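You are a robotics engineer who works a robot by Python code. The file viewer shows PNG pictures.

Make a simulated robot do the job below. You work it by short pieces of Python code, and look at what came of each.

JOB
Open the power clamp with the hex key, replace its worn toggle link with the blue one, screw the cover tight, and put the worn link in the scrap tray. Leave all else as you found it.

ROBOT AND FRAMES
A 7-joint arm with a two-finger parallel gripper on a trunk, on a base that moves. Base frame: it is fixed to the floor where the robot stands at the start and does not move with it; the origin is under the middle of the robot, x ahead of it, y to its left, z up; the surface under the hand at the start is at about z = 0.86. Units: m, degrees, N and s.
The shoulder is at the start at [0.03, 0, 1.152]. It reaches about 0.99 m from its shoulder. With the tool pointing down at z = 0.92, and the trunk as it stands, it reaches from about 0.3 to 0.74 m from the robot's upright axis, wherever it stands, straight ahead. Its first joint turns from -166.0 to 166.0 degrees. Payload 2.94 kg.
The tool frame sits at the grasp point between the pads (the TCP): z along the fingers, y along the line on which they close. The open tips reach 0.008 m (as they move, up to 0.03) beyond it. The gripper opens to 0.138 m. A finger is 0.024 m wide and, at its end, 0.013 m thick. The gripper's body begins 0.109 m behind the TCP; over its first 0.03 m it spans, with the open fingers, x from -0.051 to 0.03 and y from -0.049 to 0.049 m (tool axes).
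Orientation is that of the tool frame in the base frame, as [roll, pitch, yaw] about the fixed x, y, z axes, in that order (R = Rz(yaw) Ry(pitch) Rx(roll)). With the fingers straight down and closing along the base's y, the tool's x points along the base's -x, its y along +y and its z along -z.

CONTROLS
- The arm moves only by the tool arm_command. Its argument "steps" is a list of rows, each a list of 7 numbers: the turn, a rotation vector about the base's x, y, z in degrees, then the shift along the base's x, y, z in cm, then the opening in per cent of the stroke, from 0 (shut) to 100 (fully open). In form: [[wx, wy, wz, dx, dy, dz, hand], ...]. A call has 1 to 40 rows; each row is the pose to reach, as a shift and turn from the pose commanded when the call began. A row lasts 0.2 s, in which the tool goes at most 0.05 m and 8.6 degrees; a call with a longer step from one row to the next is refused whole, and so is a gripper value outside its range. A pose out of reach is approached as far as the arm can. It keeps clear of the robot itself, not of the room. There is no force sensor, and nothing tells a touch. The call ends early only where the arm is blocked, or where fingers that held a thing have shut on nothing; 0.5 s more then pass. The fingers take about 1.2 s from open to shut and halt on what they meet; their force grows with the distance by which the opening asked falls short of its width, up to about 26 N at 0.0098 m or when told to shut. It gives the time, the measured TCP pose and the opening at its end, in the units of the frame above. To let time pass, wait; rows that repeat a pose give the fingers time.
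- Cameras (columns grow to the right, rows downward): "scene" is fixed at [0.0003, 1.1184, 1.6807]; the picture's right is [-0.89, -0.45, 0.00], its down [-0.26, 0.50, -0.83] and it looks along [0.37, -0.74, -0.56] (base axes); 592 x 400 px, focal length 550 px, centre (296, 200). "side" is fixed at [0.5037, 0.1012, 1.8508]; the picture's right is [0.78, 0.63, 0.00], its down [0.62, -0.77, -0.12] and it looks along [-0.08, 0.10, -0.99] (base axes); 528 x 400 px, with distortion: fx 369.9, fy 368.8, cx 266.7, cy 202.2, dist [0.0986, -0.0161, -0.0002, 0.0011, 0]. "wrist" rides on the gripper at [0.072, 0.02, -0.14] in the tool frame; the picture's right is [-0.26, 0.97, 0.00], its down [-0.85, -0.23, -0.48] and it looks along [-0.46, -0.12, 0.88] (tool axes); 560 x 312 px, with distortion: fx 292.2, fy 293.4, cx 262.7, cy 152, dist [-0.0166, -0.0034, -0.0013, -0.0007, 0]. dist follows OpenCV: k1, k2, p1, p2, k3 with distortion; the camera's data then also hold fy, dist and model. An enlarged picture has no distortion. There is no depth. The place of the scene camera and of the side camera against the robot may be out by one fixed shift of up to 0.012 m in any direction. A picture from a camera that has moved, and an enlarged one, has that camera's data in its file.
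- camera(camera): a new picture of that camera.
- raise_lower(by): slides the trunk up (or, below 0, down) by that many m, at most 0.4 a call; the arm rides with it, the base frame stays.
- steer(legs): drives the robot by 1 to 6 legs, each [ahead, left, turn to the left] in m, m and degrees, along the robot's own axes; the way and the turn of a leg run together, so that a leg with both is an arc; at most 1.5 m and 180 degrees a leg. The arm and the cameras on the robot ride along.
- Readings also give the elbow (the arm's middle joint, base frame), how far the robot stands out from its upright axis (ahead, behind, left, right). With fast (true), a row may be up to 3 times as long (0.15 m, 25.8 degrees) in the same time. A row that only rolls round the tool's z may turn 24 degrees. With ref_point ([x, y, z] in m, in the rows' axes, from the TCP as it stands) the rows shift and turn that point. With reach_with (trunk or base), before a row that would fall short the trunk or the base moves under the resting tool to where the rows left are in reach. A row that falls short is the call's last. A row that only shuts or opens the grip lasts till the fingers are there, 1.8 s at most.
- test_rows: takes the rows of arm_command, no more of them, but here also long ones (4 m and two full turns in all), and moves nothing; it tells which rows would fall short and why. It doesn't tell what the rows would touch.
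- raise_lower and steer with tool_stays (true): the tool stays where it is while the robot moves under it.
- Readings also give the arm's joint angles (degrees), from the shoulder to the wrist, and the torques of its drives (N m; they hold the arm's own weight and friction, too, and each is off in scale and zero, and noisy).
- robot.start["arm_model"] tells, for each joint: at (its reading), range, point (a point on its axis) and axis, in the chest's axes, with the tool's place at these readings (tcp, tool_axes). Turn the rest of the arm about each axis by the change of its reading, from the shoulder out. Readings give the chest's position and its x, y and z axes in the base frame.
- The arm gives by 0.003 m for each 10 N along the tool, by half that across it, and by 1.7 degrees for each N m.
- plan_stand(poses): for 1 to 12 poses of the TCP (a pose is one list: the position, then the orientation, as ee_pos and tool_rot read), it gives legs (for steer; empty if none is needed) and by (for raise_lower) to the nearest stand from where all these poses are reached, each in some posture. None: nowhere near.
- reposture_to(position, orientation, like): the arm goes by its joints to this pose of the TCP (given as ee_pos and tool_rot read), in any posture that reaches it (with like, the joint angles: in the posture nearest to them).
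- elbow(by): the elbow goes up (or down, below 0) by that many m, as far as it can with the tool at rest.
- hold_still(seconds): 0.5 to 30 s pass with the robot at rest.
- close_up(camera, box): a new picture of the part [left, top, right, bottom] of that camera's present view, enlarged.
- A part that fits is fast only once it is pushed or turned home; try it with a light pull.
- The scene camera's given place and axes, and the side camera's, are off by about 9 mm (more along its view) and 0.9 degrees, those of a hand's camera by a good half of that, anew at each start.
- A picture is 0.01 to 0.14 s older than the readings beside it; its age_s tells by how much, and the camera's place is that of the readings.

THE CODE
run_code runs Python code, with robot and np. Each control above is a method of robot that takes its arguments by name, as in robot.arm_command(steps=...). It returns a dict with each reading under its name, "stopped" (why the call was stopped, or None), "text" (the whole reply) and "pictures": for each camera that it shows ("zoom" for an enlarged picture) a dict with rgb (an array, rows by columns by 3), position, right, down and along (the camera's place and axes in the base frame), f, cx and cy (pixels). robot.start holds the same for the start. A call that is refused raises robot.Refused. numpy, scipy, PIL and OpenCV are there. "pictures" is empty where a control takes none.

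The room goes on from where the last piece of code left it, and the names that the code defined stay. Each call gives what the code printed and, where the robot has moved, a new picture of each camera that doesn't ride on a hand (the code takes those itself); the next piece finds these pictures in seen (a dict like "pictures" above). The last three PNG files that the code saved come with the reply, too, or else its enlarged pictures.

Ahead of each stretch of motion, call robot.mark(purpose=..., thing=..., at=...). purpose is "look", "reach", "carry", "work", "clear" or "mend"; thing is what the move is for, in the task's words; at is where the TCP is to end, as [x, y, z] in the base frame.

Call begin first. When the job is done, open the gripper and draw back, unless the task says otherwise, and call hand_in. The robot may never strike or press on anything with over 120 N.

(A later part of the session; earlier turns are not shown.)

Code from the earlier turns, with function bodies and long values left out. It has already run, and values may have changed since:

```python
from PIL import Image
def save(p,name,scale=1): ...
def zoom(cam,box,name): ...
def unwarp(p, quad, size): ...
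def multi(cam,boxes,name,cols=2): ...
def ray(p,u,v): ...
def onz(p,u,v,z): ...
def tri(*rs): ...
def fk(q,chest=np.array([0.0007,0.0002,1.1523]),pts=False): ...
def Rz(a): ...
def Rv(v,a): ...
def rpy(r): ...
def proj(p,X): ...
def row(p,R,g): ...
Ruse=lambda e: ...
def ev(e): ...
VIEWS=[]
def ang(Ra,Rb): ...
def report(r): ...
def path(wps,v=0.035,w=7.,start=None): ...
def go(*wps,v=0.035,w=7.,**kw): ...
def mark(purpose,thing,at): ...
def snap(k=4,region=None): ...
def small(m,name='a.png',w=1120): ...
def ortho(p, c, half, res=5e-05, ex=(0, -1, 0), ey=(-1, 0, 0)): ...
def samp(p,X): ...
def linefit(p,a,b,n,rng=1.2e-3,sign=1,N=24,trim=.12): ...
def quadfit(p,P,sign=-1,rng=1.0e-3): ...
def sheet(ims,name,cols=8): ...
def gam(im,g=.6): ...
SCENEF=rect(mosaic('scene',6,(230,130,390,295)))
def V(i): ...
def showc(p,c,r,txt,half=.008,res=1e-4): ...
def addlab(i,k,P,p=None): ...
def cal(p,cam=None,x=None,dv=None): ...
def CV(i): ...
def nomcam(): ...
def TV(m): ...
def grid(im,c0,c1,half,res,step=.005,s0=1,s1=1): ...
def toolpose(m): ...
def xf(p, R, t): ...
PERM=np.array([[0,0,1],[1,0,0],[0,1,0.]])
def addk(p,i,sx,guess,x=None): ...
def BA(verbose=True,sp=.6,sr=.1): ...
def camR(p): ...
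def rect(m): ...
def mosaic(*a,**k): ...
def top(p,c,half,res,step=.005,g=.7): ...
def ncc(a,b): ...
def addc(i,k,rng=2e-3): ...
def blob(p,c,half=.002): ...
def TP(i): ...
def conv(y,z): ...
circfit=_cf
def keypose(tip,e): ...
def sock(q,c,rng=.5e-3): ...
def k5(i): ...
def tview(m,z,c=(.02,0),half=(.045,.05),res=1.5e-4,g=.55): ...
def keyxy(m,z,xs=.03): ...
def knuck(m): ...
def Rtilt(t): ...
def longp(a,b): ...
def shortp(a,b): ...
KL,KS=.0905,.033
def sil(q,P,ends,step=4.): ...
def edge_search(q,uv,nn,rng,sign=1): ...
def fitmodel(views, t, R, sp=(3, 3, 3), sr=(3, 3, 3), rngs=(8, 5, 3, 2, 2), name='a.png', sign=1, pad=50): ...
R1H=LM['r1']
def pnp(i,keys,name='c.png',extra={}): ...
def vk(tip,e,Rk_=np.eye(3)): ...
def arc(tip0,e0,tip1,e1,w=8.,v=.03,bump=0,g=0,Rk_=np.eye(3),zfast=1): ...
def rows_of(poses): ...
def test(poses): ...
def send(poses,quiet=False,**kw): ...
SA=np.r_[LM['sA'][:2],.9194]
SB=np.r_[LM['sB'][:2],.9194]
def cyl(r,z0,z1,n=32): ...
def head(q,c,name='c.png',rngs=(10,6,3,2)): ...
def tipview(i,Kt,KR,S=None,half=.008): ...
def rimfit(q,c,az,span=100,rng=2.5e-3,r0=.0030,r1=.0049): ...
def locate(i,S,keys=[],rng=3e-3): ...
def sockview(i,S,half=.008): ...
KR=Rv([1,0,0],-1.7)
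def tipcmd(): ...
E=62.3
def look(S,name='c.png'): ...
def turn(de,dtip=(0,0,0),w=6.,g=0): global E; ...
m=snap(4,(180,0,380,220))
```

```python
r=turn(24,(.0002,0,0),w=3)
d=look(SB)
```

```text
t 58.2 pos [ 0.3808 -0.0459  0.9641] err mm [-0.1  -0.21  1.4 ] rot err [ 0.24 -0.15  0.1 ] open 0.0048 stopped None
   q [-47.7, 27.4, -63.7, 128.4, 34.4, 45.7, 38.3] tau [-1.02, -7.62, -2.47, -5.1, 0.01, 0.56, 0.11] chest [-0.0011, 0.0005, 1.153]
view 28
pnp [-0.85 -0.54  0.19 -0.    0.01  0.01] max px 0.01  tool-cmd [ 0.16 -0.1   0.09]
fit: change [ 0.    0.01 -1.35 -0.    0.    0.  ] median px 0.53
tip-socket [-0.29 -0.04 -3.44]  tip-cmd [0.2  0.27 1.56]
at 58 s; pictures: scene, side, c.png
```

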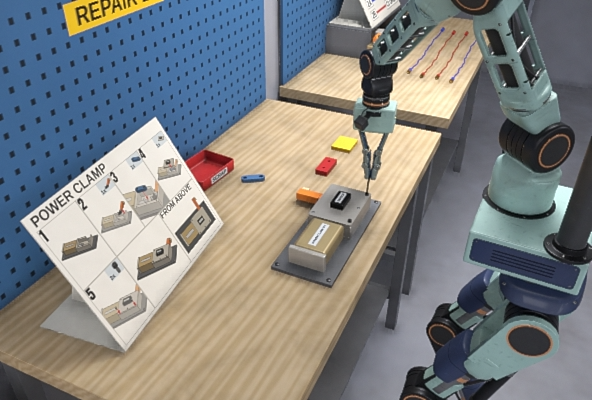

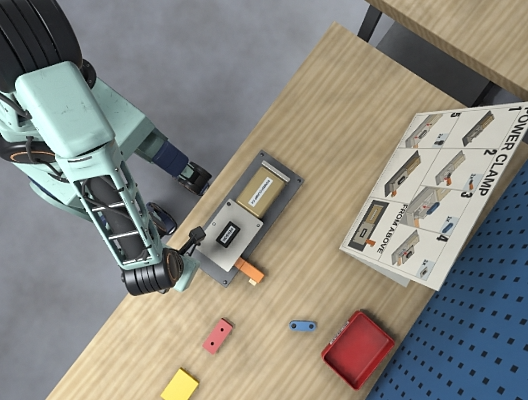

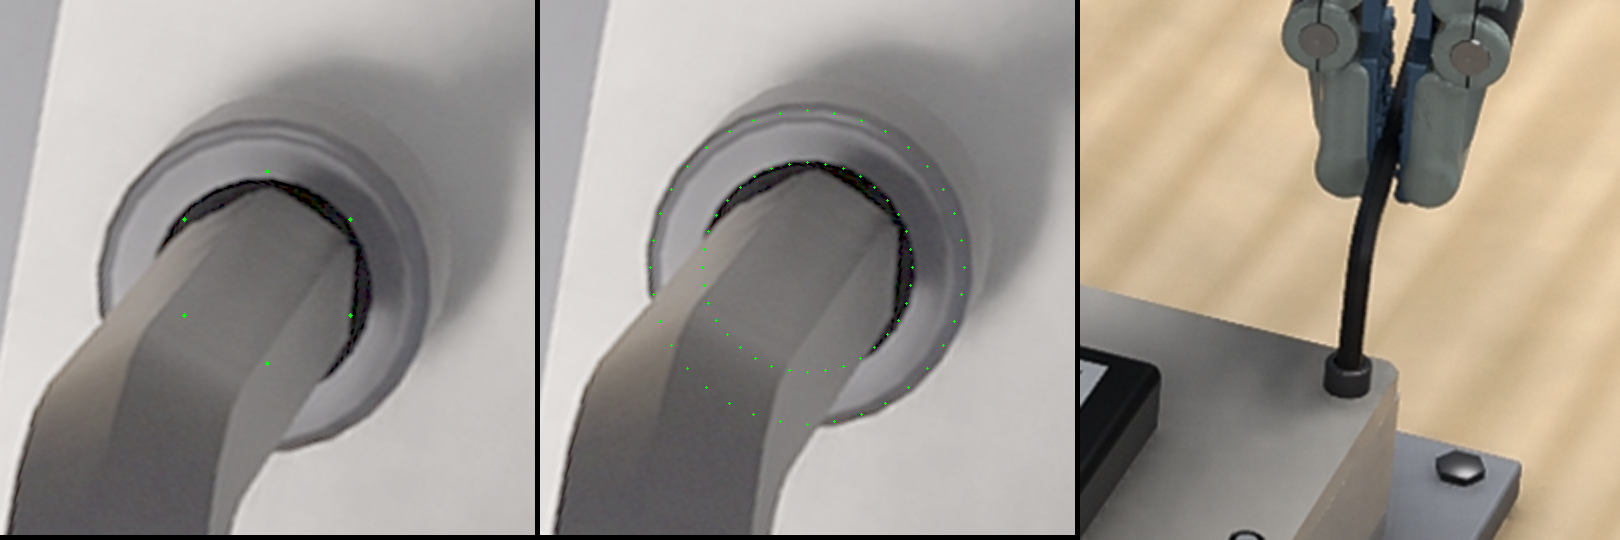

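```python
r=turn(100,(.0003,0,.0003),w=7)
d=look(SB+[0,0,.0004])
```

```text
t 61.5 pos [0.4139 0.019  0.9643] err mm [0.54 1.2  1.3 ] rot err [-0.28 -0.11  0.3 ] open 0.0048 stopped None
   q [-37.7, 20.4, -38.3, 124.7, 17.0, 39.6, -34.5] tau [0.18, -8.73, -2.18, -4.82, -0.48, 0.49, 0.08] chest [-0.0011, 0.0008, 1.1528]
view 29
pnp [-0.35 -0.8  -0.03 -0.01  0.    0.01] max px 0.01  tool-cmd [0.16 0.69 1.26]
fit: change [ 0.01  0.   -0.28 -0.   -0.    0.  ] median px 0.21
tip-socket [ 0.12 -0.15 -3.53]  tip-cmd [0.31 0.16 1.57]
at 61 s; pictures: scene, side, c.png
```

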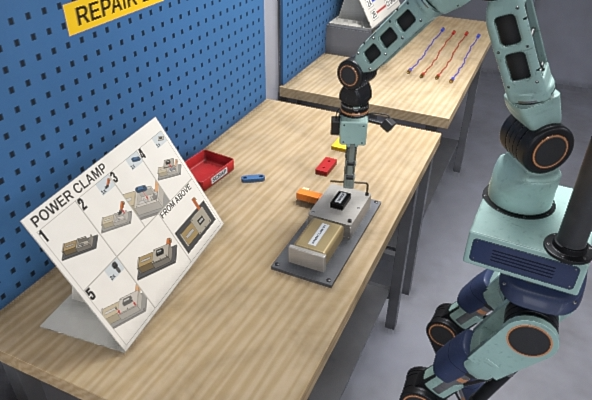

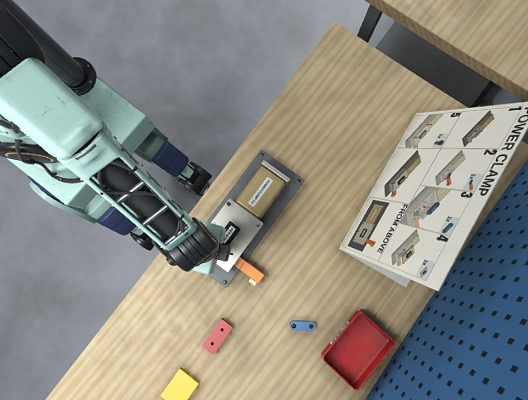

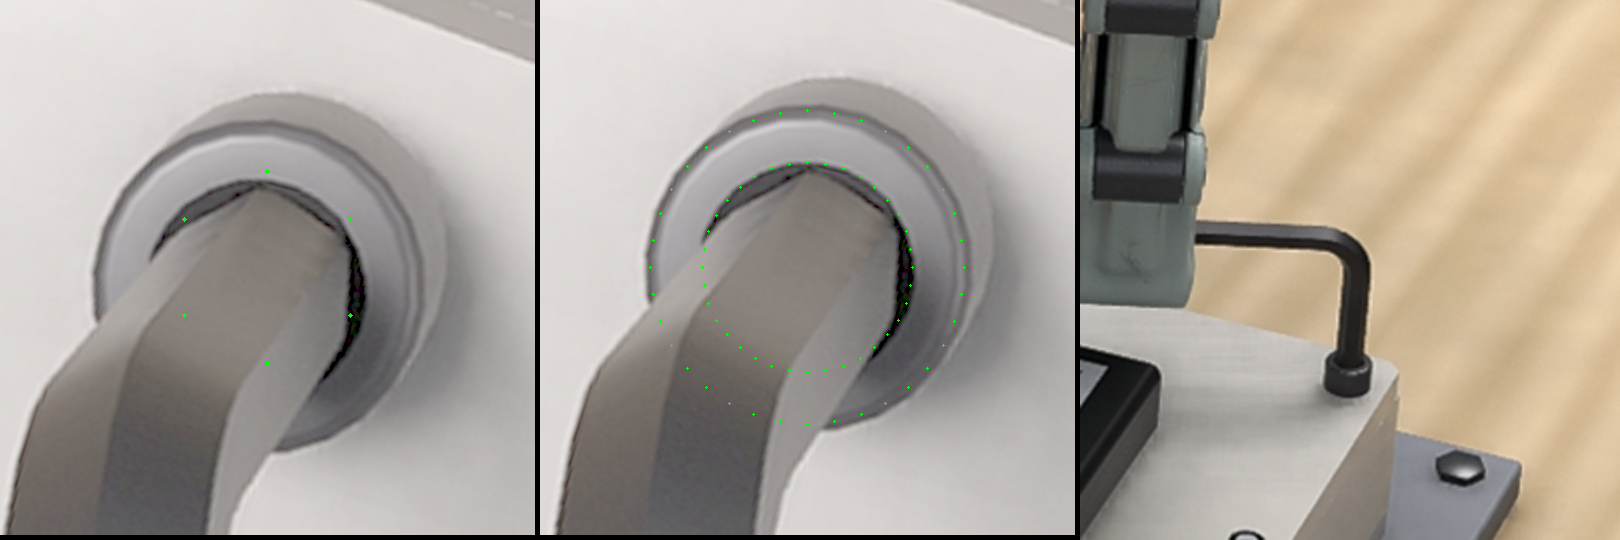

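```python
if test(arc(tipcmd(),E,tipcmd()+[0,0,.0004],E+165,w=7.5,Rk_=KR)):
    r=turn(165,(0,.0002,.0004),w=7.5)
    d=look(SB+[0,0,.0008])
def headz(S,sc=None,dz=0,name='b.png'):
    if sc is None:
        u,v=proj(cal(robot.start['pictures']['scene'],'scene'),S+[0,0,.01]);sc=mosaic('scene',6,(int(u-49),int(v-33),int(u+49),int(v+33)))
    q=cal(sc);h=(S-q['position'])*[1,1,0];h/=np.linalg.norm(h);ex=np.cross(h,[0,0,1])
    return grid(gam(ortho(q,S,(.012,.016),6e-5,ex,(0,0,-1))),0,0,(.012,.016),6e-5,.002,1,-1)
sheet([headz(SB,SCENEF),headz(SB,VIEWS[29]['scene']),headz(SB)],'b.png')
```

```text
every row is in reach
t 67.0 pos [ 0.3253 -0.0065  0.9653] err mm [0.65 0.34 1.9 ] rot err [ 0.26  0.34 -0.1 ] open 0.0048 stopped None
   q [64.4, 13.4, 65.4, 139.8, -17.6, 36.3, -172.3] tau [-0.97, -4.43, 1.63, -6.22, -0.04, -0.28, 0.14] chest [-0.001, 0.0006, 1.1529]
view 30
pnp [-1.3   0.42  0.31  0.01  0.01  0.01] max px 0.02  tool-cmd [ 0.24 -0.73  0.4 ]
fit: change [ 0.01 -0.   -0.9   0.    0.    0.  ] median px 0.41
tip-socket [ 0.09 -0.73 -3.9 ]  tip-cmd [ 0.27 -0.62  1.2 ]
at 67 s; pictures: scene, side, c.png, b.png
```

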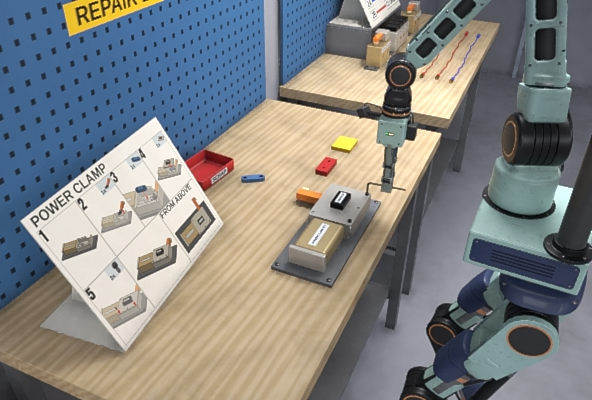

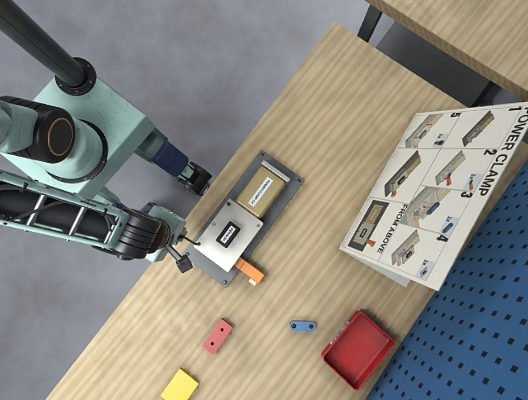

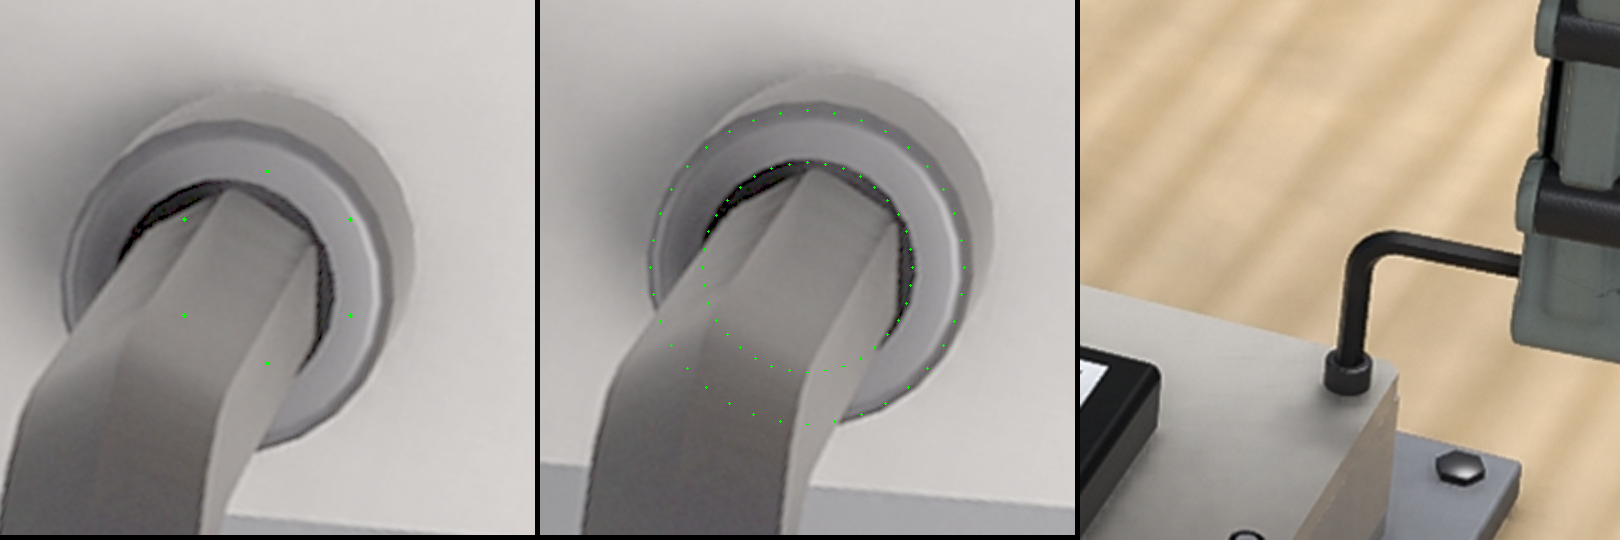

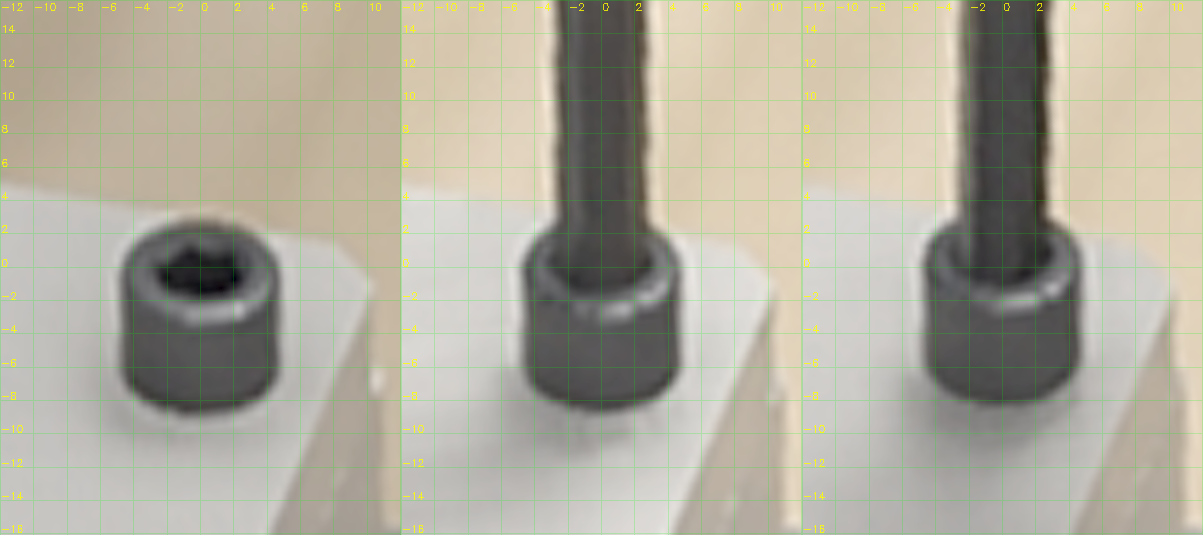

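```python
t0_=tipcmd();up=t0_+[0,.0005,.011]
ps=arc(t0_,E,t0_+[0,.0005,.001],E-4,Rk_=KR)+arc(t0_+[0,.0005,.001],E-4,up,E-4,v=.005,Rk_=KR)+arc(up,E-4,SA+[-.0004,0,.006],122.3,w=8.3,bump=.004,Rk_=KR)+arc(SA+[-.0004,0,.006],122.3,SA+[-.0004,0,.0008],122.3,v=.003,Rk_=KR)
print(len(ps))
if test(ps):
    mark('carry','hex key to the second cover screw',ps[-1][0]);r=send(ps);E=122.3;d=look(SA)
```

```text
35
every row is in reach
t 74.2 pos [0.39   0.0834 0.9685] err mm [-0.9  -1.62 -0.  ] rot err [ 0.03  0.14 -0.2 ] open 0.0048 stopped None
   q [-1.8, 16.0, 13.1, 125.1, -6.2, 41.2, 76.9] tau [-1.12, -11.49, 0.57, -6.65, -0.08, 0.05, 0.13] chest [-0.0009, 0.0006, 1.153]
view 31
pnp [-0.46  0.75 -0.15  0.01  0.01  0.  ] max px 0.01  tool-cmd [-0.45 -0.65 -1.21]
fit: change [ 0.   -0.02 -1.48  0.    0.    0.  ] median px 0.3
tip-socket [-0.97 -0.38  1.1 ]  tip-cmd [-0.57 -0.38  0.3 ]
at 74 s; pictures: scene, side, c.png
```

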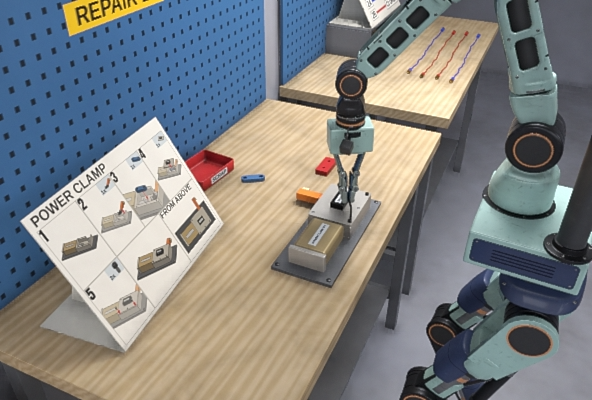

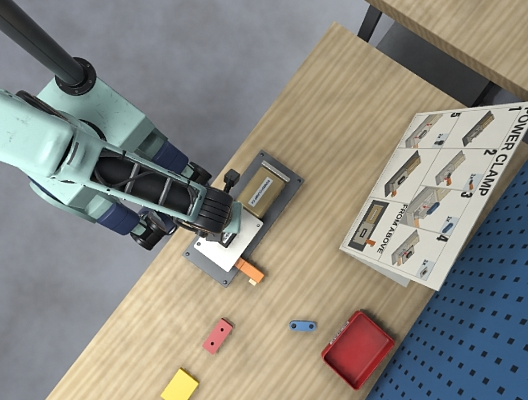

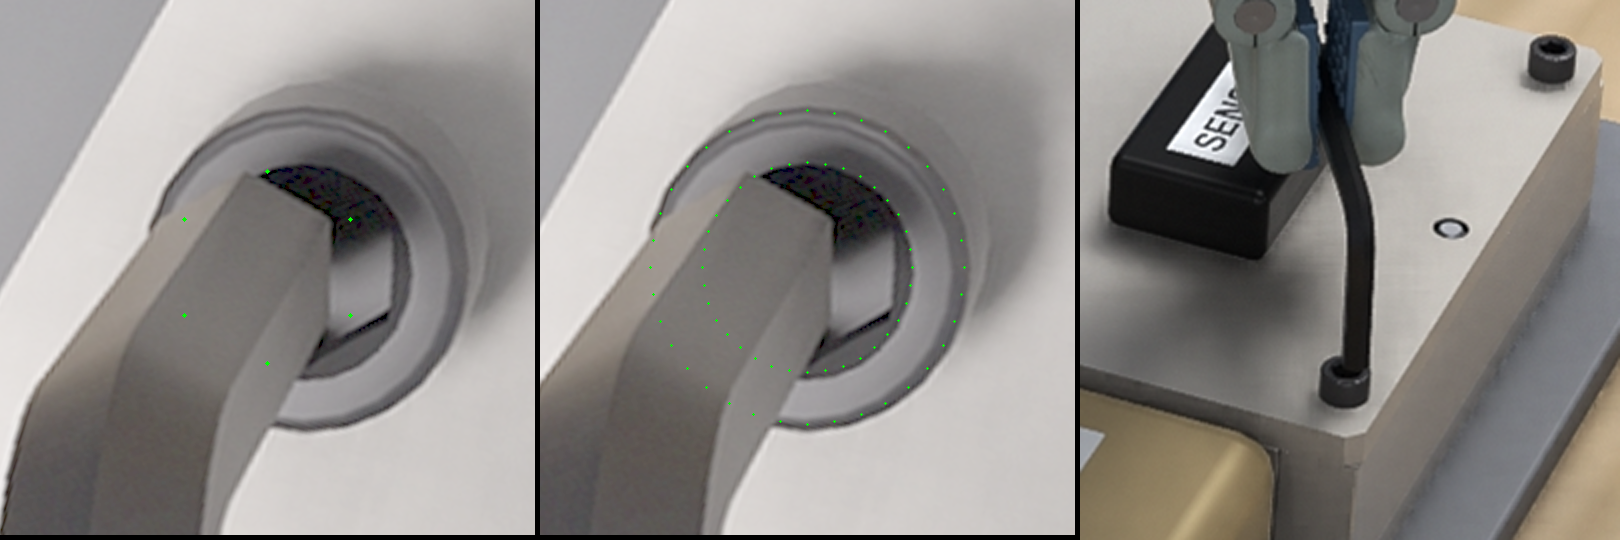

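```python
TIPV=np.array([.04642,.00015,.0483]);Kt=TIPV-KR@[0,0,KS]
mark('work','second cover screw with the hex key',vk(SA-[0,0,.003],E,KR)[0])
def nudge(dx,dy,dz,pre=.2):
    t_=tipcmd();return go((*vk(t_+np.array([dx,dy,pre*dz])*1e-3,E,KR),0,.002),(*vk(t_+np.array([dx,dy,dz])*1e-3,E,KR),0),v=.001)
r=nudge(1.4,.65,-1.2);d=look(SA)
```

```text
t 75.2 pos [0.3927 0.0845 0.9681] err mm [ 0.4  -1.17  0.8 ] rot err [-0.05  0.08 -0.1 ] open 0.0048 stopped None
   q [-1.8, 16.3, 13.1, 124.8, -6.3, 41.2, 76.9] tau [-1.06, -11.67, 0.8, -6.83, -0.11, 0.18, 0.19] chest [-0.001, 0.0006, 1.153]
view 32
pnp [-1.73  0.14  0.02  0.    0.02  0.02] max px 0.02  tool-cmd [-0.02 -0.7   0.44]
fit: change [-0.    0.01  0.92 -0.   -0.    0.  ] median px 0.4
tip-socket [ 0.25 -0.66 -0.8 ]  tip-cmd [-0.26 -0.97 -0.42]
at 75 s; pictures: scene, side, c.png
```

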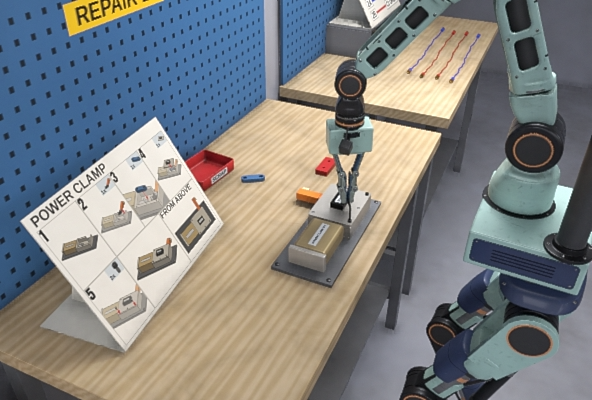

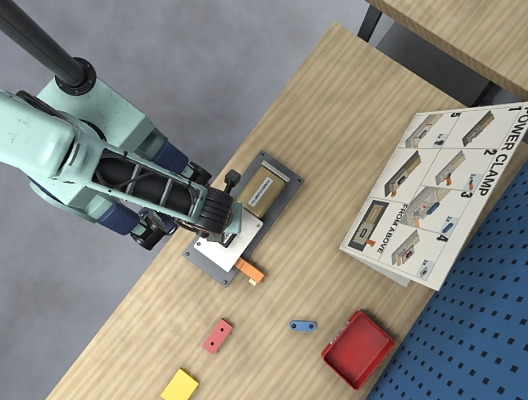

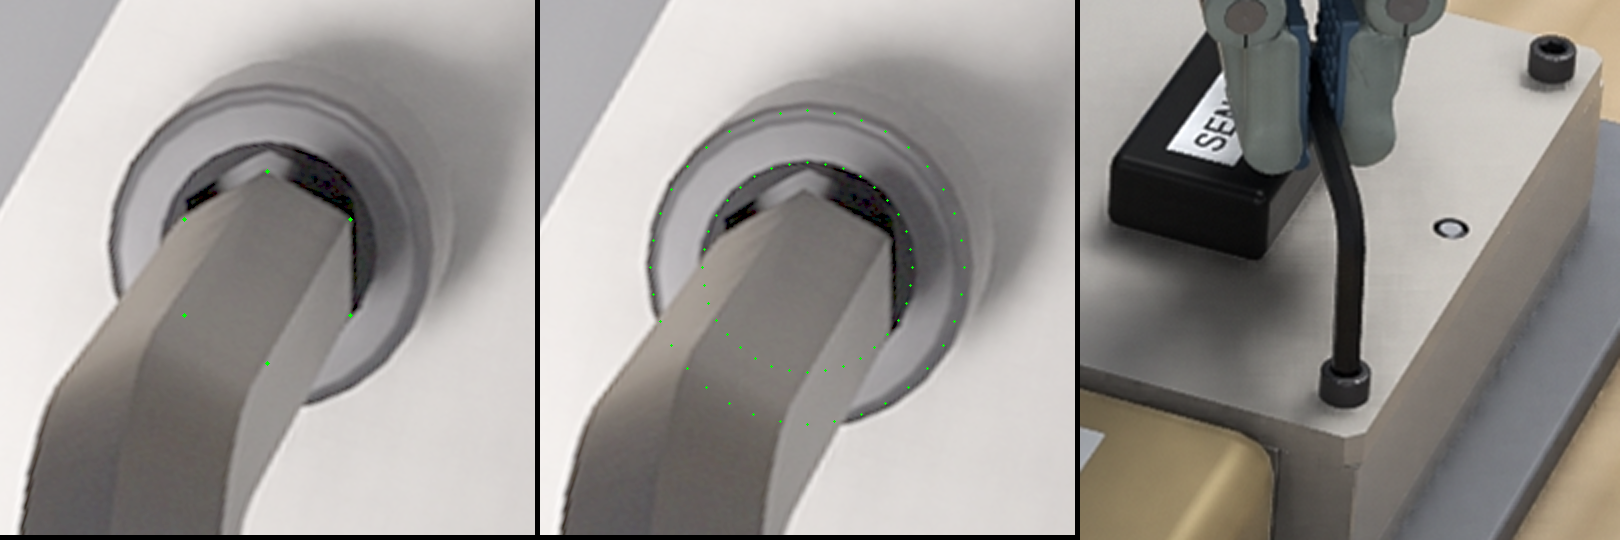

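```python
r=nudge(-.2,.55,-1.3,pre=0);d=look(SA)
```

```text
t 76.0 pos [0.3919 0.0849 0.9664] err mm [-0.2  -1.32  0.4 ] rot err [-0.05  0.08 -0.1 ] open 0.0048 stopped None
   q [-2.0, 16.5, 13.0, 124.8, -6.4, 40.9, 77.1] tau [-1.22, -10.4, 0.89, -6.12, 0.19, -0.03, 0.14] chest [-0.001, 0.0005, 1.153]
view 33
pnp [ 0.06 -0.91  0.2  -0.01  0.    0.01] max px 0.01  tool-cmd [-0.08 -0.47  0.12]
fit: change [-0.    0.02  1.22 -0.   -0.    0.  ] median px 0.4
tip-socket [ 0.02  0.04 -2.74]  tip-cmd [-0.29 -0.82 -1.06]
at 76 s; pictures: scene, side, c.png
```

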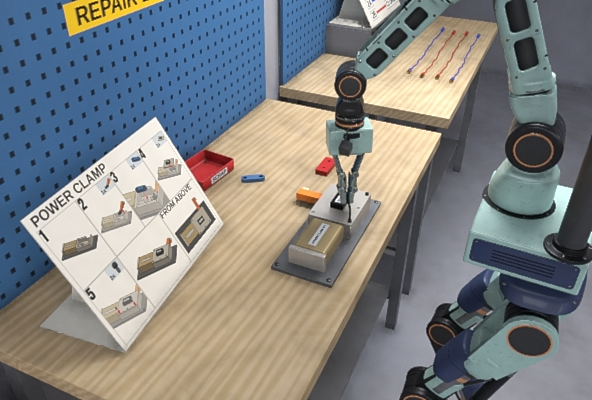

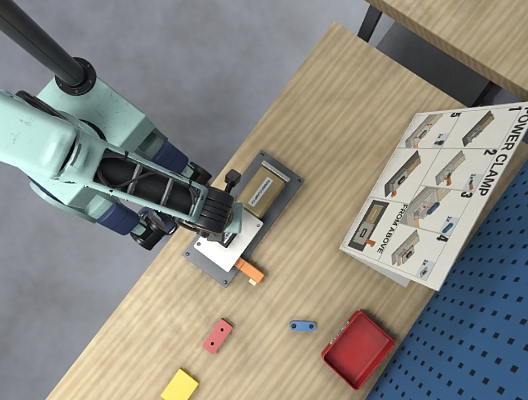

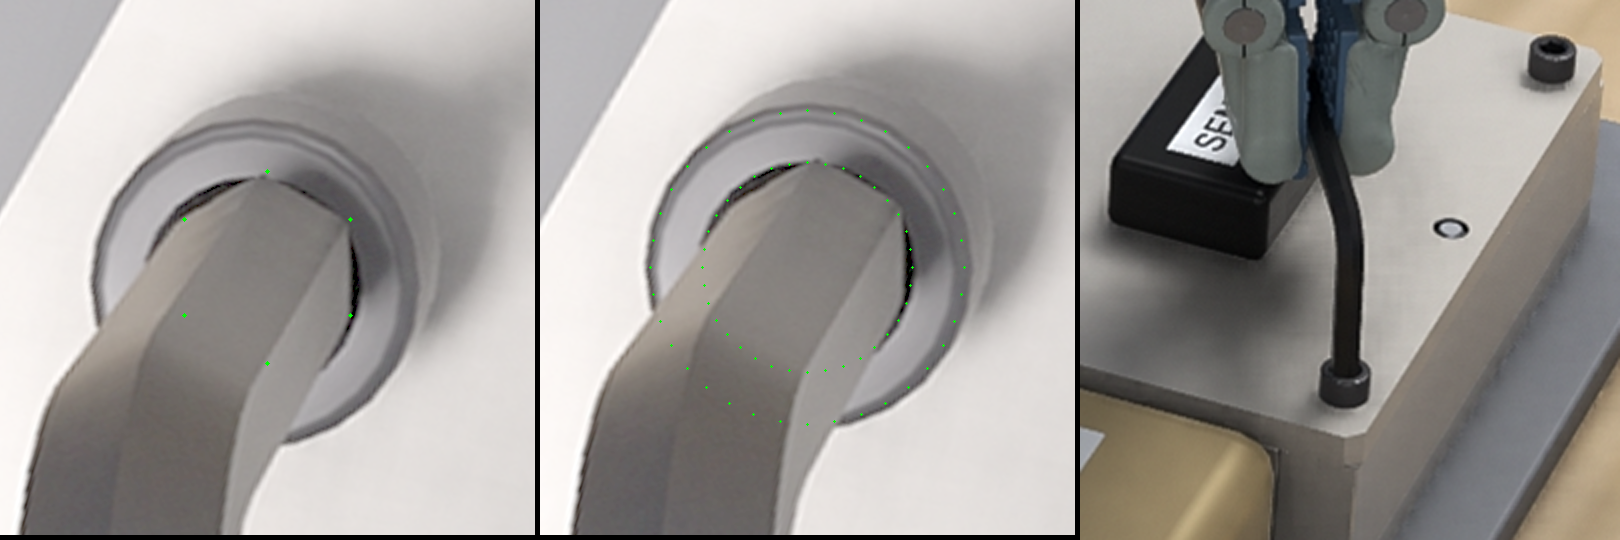

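```python
r=nudge(-.05,-.15,-2.2,pre=.3);d=look(SA)
def fingerpos(sc,i,sx=1):
    t,R=TP(i);q=xf(xf(cal(sc),R,t),PERM,np.zeros(3));o=VIEWS[i]['read']['opening']
    return [circfit(q,[s*.01565,-.012,sx*.0132],.0041,rng=2.2e-3,sign=1,fixr=True)[0][:2]*1e3 for s in(-1,1)]
for j in(28,31,32,33,34): print(j,fingerpos(VIEWS[j]['scene'],j),(TP(j)[0]+TP(j)[1]@TIPV)[2]-.9194)
```

```text
t 77.0 pos [0.3921 0.0839 0.9648] err mm [ 0.05 -2.17  1.  ] rot err [-0.14  0.03 -0.  ] open 0.0048 stopped None
   q [-2.2, 16.8, 12.9, 125.0, -6.7, 40.5, 77.5] tau [-1.87, -10.76, 1.2, -5.88, 0.43, 0.31, 0.2] chest [-0.0008, 0.0005, 1.153]
view 34
pnp [-0.92 -0.13  0.05 -0.    0.01  0.01] max px 0.01  tool-cmd [-0.08 -0.39  0.11]
fit: change [-0.    0.02  1.15 -0.   -0.    0.  ] median px 0.23
tip-socket [ 0.04 -0.23 -5.09]  tip-cmd [-0.22 -0.94 -1.21]
28 [array([-16.0418, -10.9569]), array([ 15.0133, -11.4981])] -0.0034215769613586966
31 [array([-15.8037, -11.199 ]), array([ 15.4164, -11.6863])] 0.0011228664933503607
32 [array([-15.6903, -12.5024]), array([ 15.5032, -12.9495])] -0.000802730746058522
33 [array([-15.6574, -12.7617]), array([ 15.6912, -13.182 ])] -0.0027435860779279064
34 [array([-15.651 , -12.6153]), array([ 15.5721, -12.7343])] -0.0050899601209237755
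at 77 s; pictures: scene, side, c.png
```

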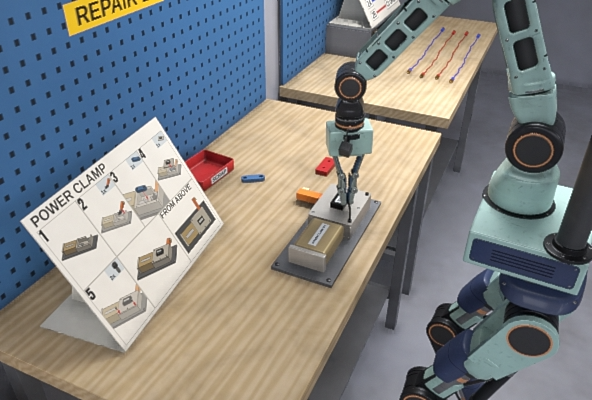

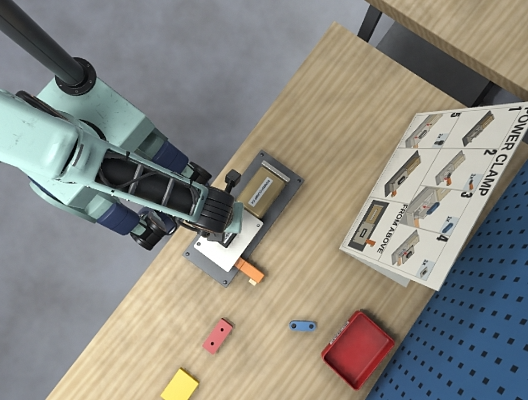

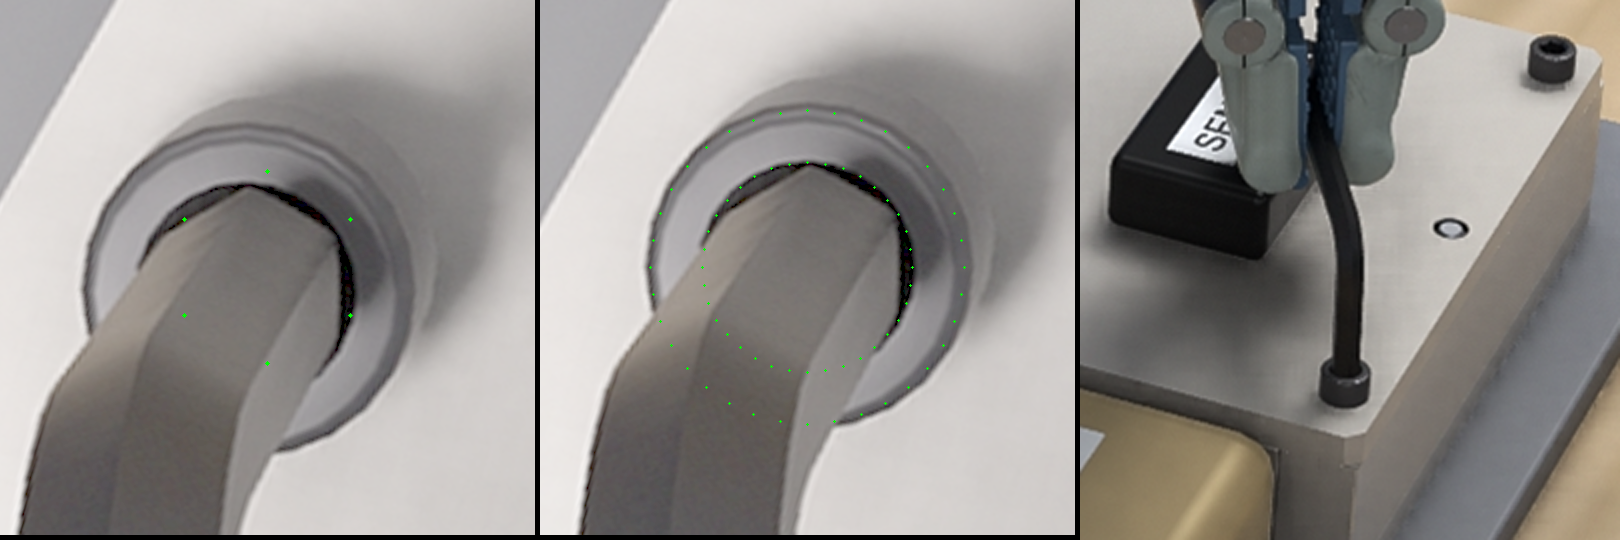

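```python
r=turn(9,w=3);d=look(SA,'a.png')
r=turn(171,(0,-.0003,.0004),w=7);d=look(SA+[0,0,.0004])
```

```text
t 78.0 pos [0.3979 0.0898 0.964 ] err mm [ 0.14 -0.79  0.2 ] rot err [0.01 0.14 0.1 ] open 0.0048 stopped None
   q [0.8, 17.8, 17.0, 123.7, -9.1, 41.2, 71.1] tau [-2.0, -11.59, 2.18, -5.85, 0.59, 0.03, 0.18] chest [-0.0009, 0.0003, 1.1529]
view 35
pnp [-0.66 -0.51  0.11 -0.01  0.01  0.01] max px 0.01  tool-cmd [ 0.11 -0.59  0.02]
fit: change [-0.01  0.02  0.25 -0.   -0.   -0.  ] median px 0.24
tip-socket [ 0.18 -0.15 -4.13]  tip-cmd [-0.08 -0.86 -0.25]
t 83.4 pos [0.3394 0.163  0.9645] err mm [-0.87  0.13  0.3 ] rot err [ 0.21 -0.34 -0.2 ] open 0.0048 stopped None
   q [26.8, 21.6, 61.1, 132.1, -30.8, 39.1, -65.6] tau [-0.72, -6.19, 2.96, -5.81, 0.19, 0.06, 0.14] chest [-0.0011, 0.0006, 1.1533]
view 36
pnp [ 1.22  0.9   0.24  0.01 -0.02  0.02] max px 0.02  tool-cmd [-0.46 -0.25 -0.13]
fit: change [-0.    0.   -1.48 -0.   -0.   -0.  ] median px 0.18
tip-socket [ 0.05  0.   -2.51]  tip-cmd [-0.21 -0.4   1.37]
at 83 s; pictures: scene, side, a.png, c.png
```

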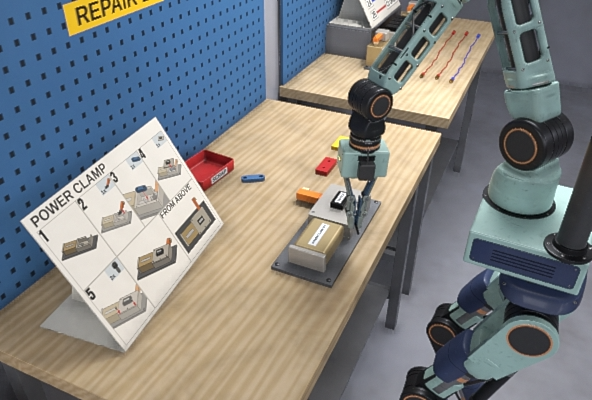

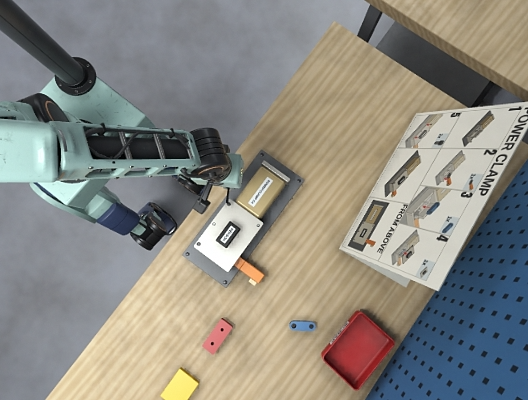

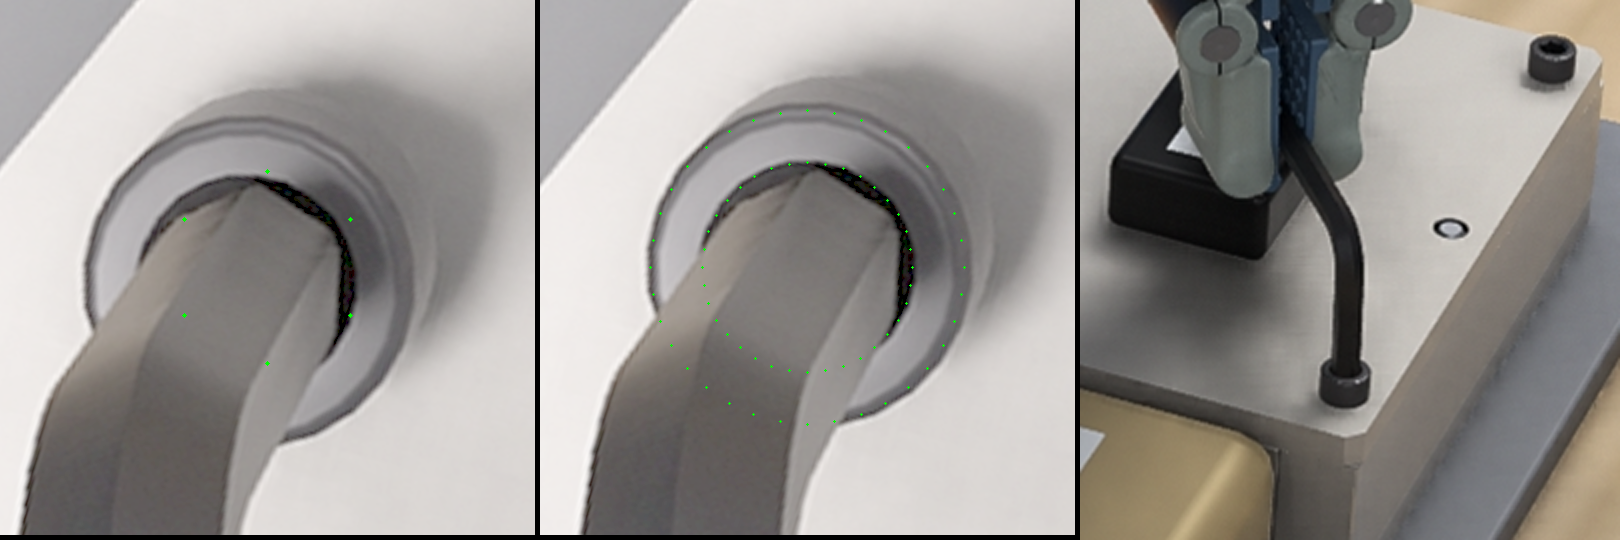

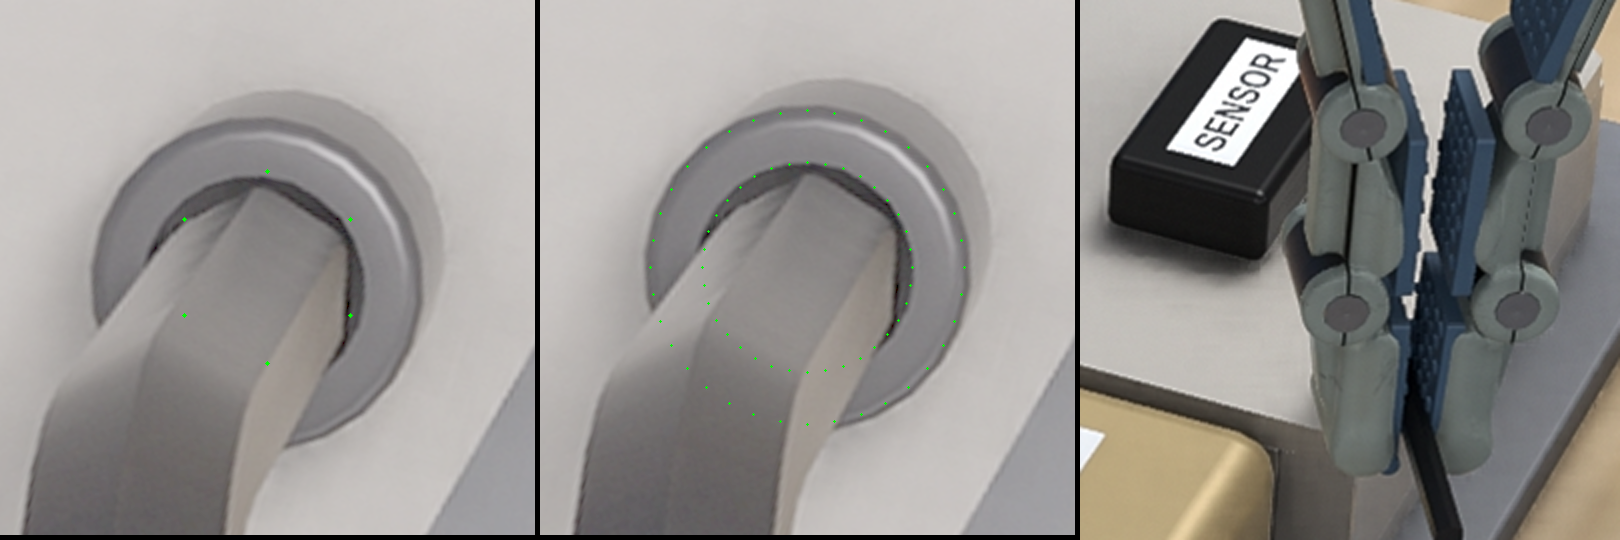

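```python
r=turn(64,(.0002,0,.0002),w=8)
t0_=tipcmd();up=t0_+[0,0,.016];hv=R1H+[0,0,.001]
ps=arc(t0_,E,t0_+[0,0,.001],E-4,Rk_=KR)+arc(t0_+[0,0,.001],E-4,up,E-4,v=.006,Rk_=KR)
mid=np.array([.385,.10,.952]);mid2=np.array([.535,-.11,.925])
ps+=arc(up,E-4,mid,E-18,Rk_=KR)+arc(mid,E-18,mid2,278,w=8.3,v=.032,bump=.015,Rk_=KR)+arc(mid2,278,hv+[0,0,.012],272.3,v=.025,Rk_=KR)+arc(hv+[0,0,.012],272.3,hv,272.3,v=.006,Rk_=KR)
if test(ps):
    mark('carry','hex key to its parking hole',ps[-1][0]);r=send(ps);E=272.3
    m=snap();i=len(VIEWS)-1;t,R=pnp(i,['r1','l1']);d=t+R@TIPV-R1H;print(d*1e3)
    sheet([tipview(i,Kt,KR),headz(SA,SCENEF),headz(SA),headz(SB)],'a.png')
```

```text
t 85.4 pos [0.3188 0.1181 0.9648] err mm [-1.56  0.15  0.4 ] rot err [ 0.12 -0.19  0.2 ] open 0.0048 stopped None
   q [49.8, 31.0, 81.1, 137.6, -43.2, 45.0, -123.6] tau [-1.22, -6.02, 3.97, -6.34, -0.19, -0.59, 0.08] chest [-0.0014, 0.0005, 1.1533]
every row is in reach
t 89.7 pos [ 0.5442 -0.085   0.9262] err mm [-0.16  0.17  0.02] rot err [-0.3  -0.01  0.4 ] open 0.0048 stopped None
   q [40.7, 44.9, 43.8, 98.4, -38.9, 51.0, -73.2] tau [-0.31, -17.35, 5.27, -6.19, -0.06, -0.09, 0.14] chest [-0.0011, 0.0006, 1.1528]
view 37
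pnp [-0.15  0.11 -0.82 -0.03  0.04 -0.11] max px 0.07  tool-cmd [ 0.93 -0.73 -0.89]
[ 1.2276 -0.8297  0.2268]
at 90 s; pictures: scene, side, c.png
```

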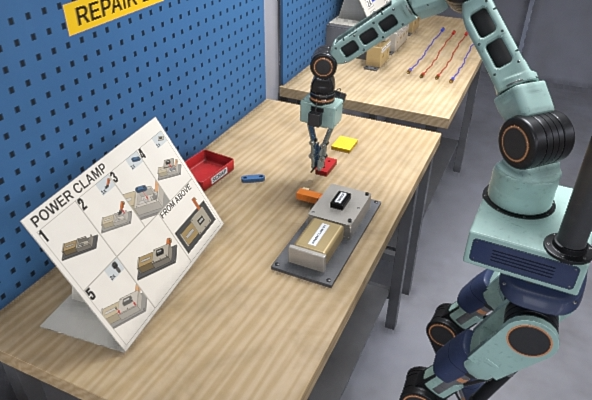

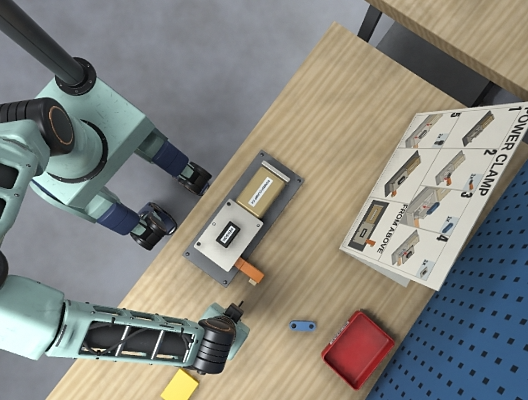

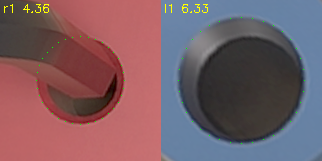

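View /workdir/runs/start0/a.png

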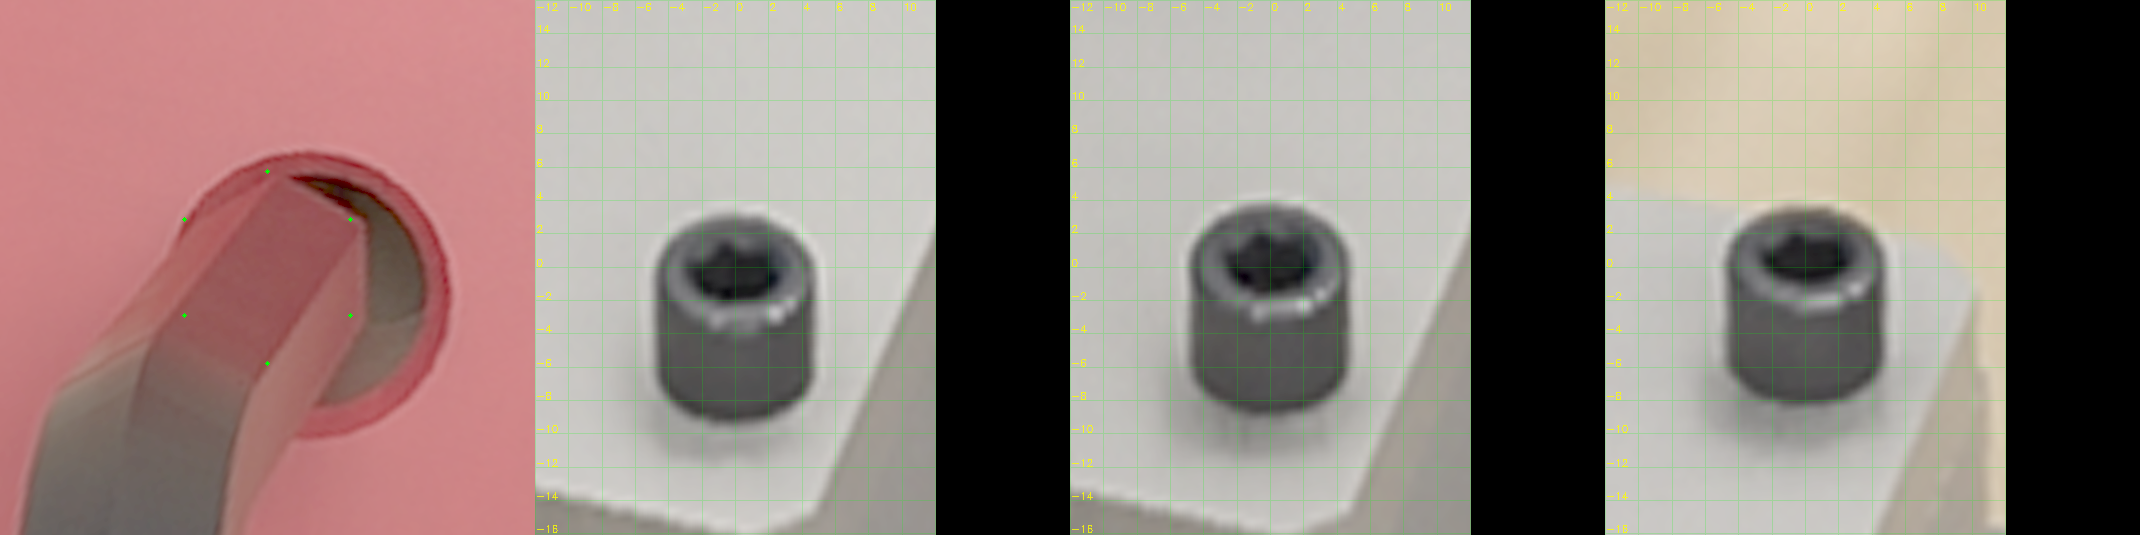

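```python
t0_=tipcmd()+[-.0009,.0007,0]
r=go((*vk(t0_,E,KR),0),(*vk(t0_+[0,0,-.008],E),0),(*vk(t0_+[0,-.0003,-.0152],E,Rv([0,1,0],-3)),0),v=.004)
m=snap(6,(195,32,288,84));i=len(VIEWS)-1;im0=tipview(i,Kt,KR,half=.009)
SC=mosaic('scene',6,(280,125,378,191));sheet([im0,SC['rgb']],'a.png')
```

```text
t 91.4 pos [ 0.5456 -0.0827  0.909 ] err mm [ 0.81 -0.45  0.5 ] rot err [ 0.  -0.  -0.2] open 0.0048 stopped None
   q [36.6, 46.4, 40.7, 97.5, -41.4, 51.5, -69.6] tau [-0.42, -17.59, 4.78, -6.0, -0.14, 0.07, 0.17] chest [-0.001, 0.0007, 1.1528]
view 38
at 91 s; pictures: scene, side, a.png
```

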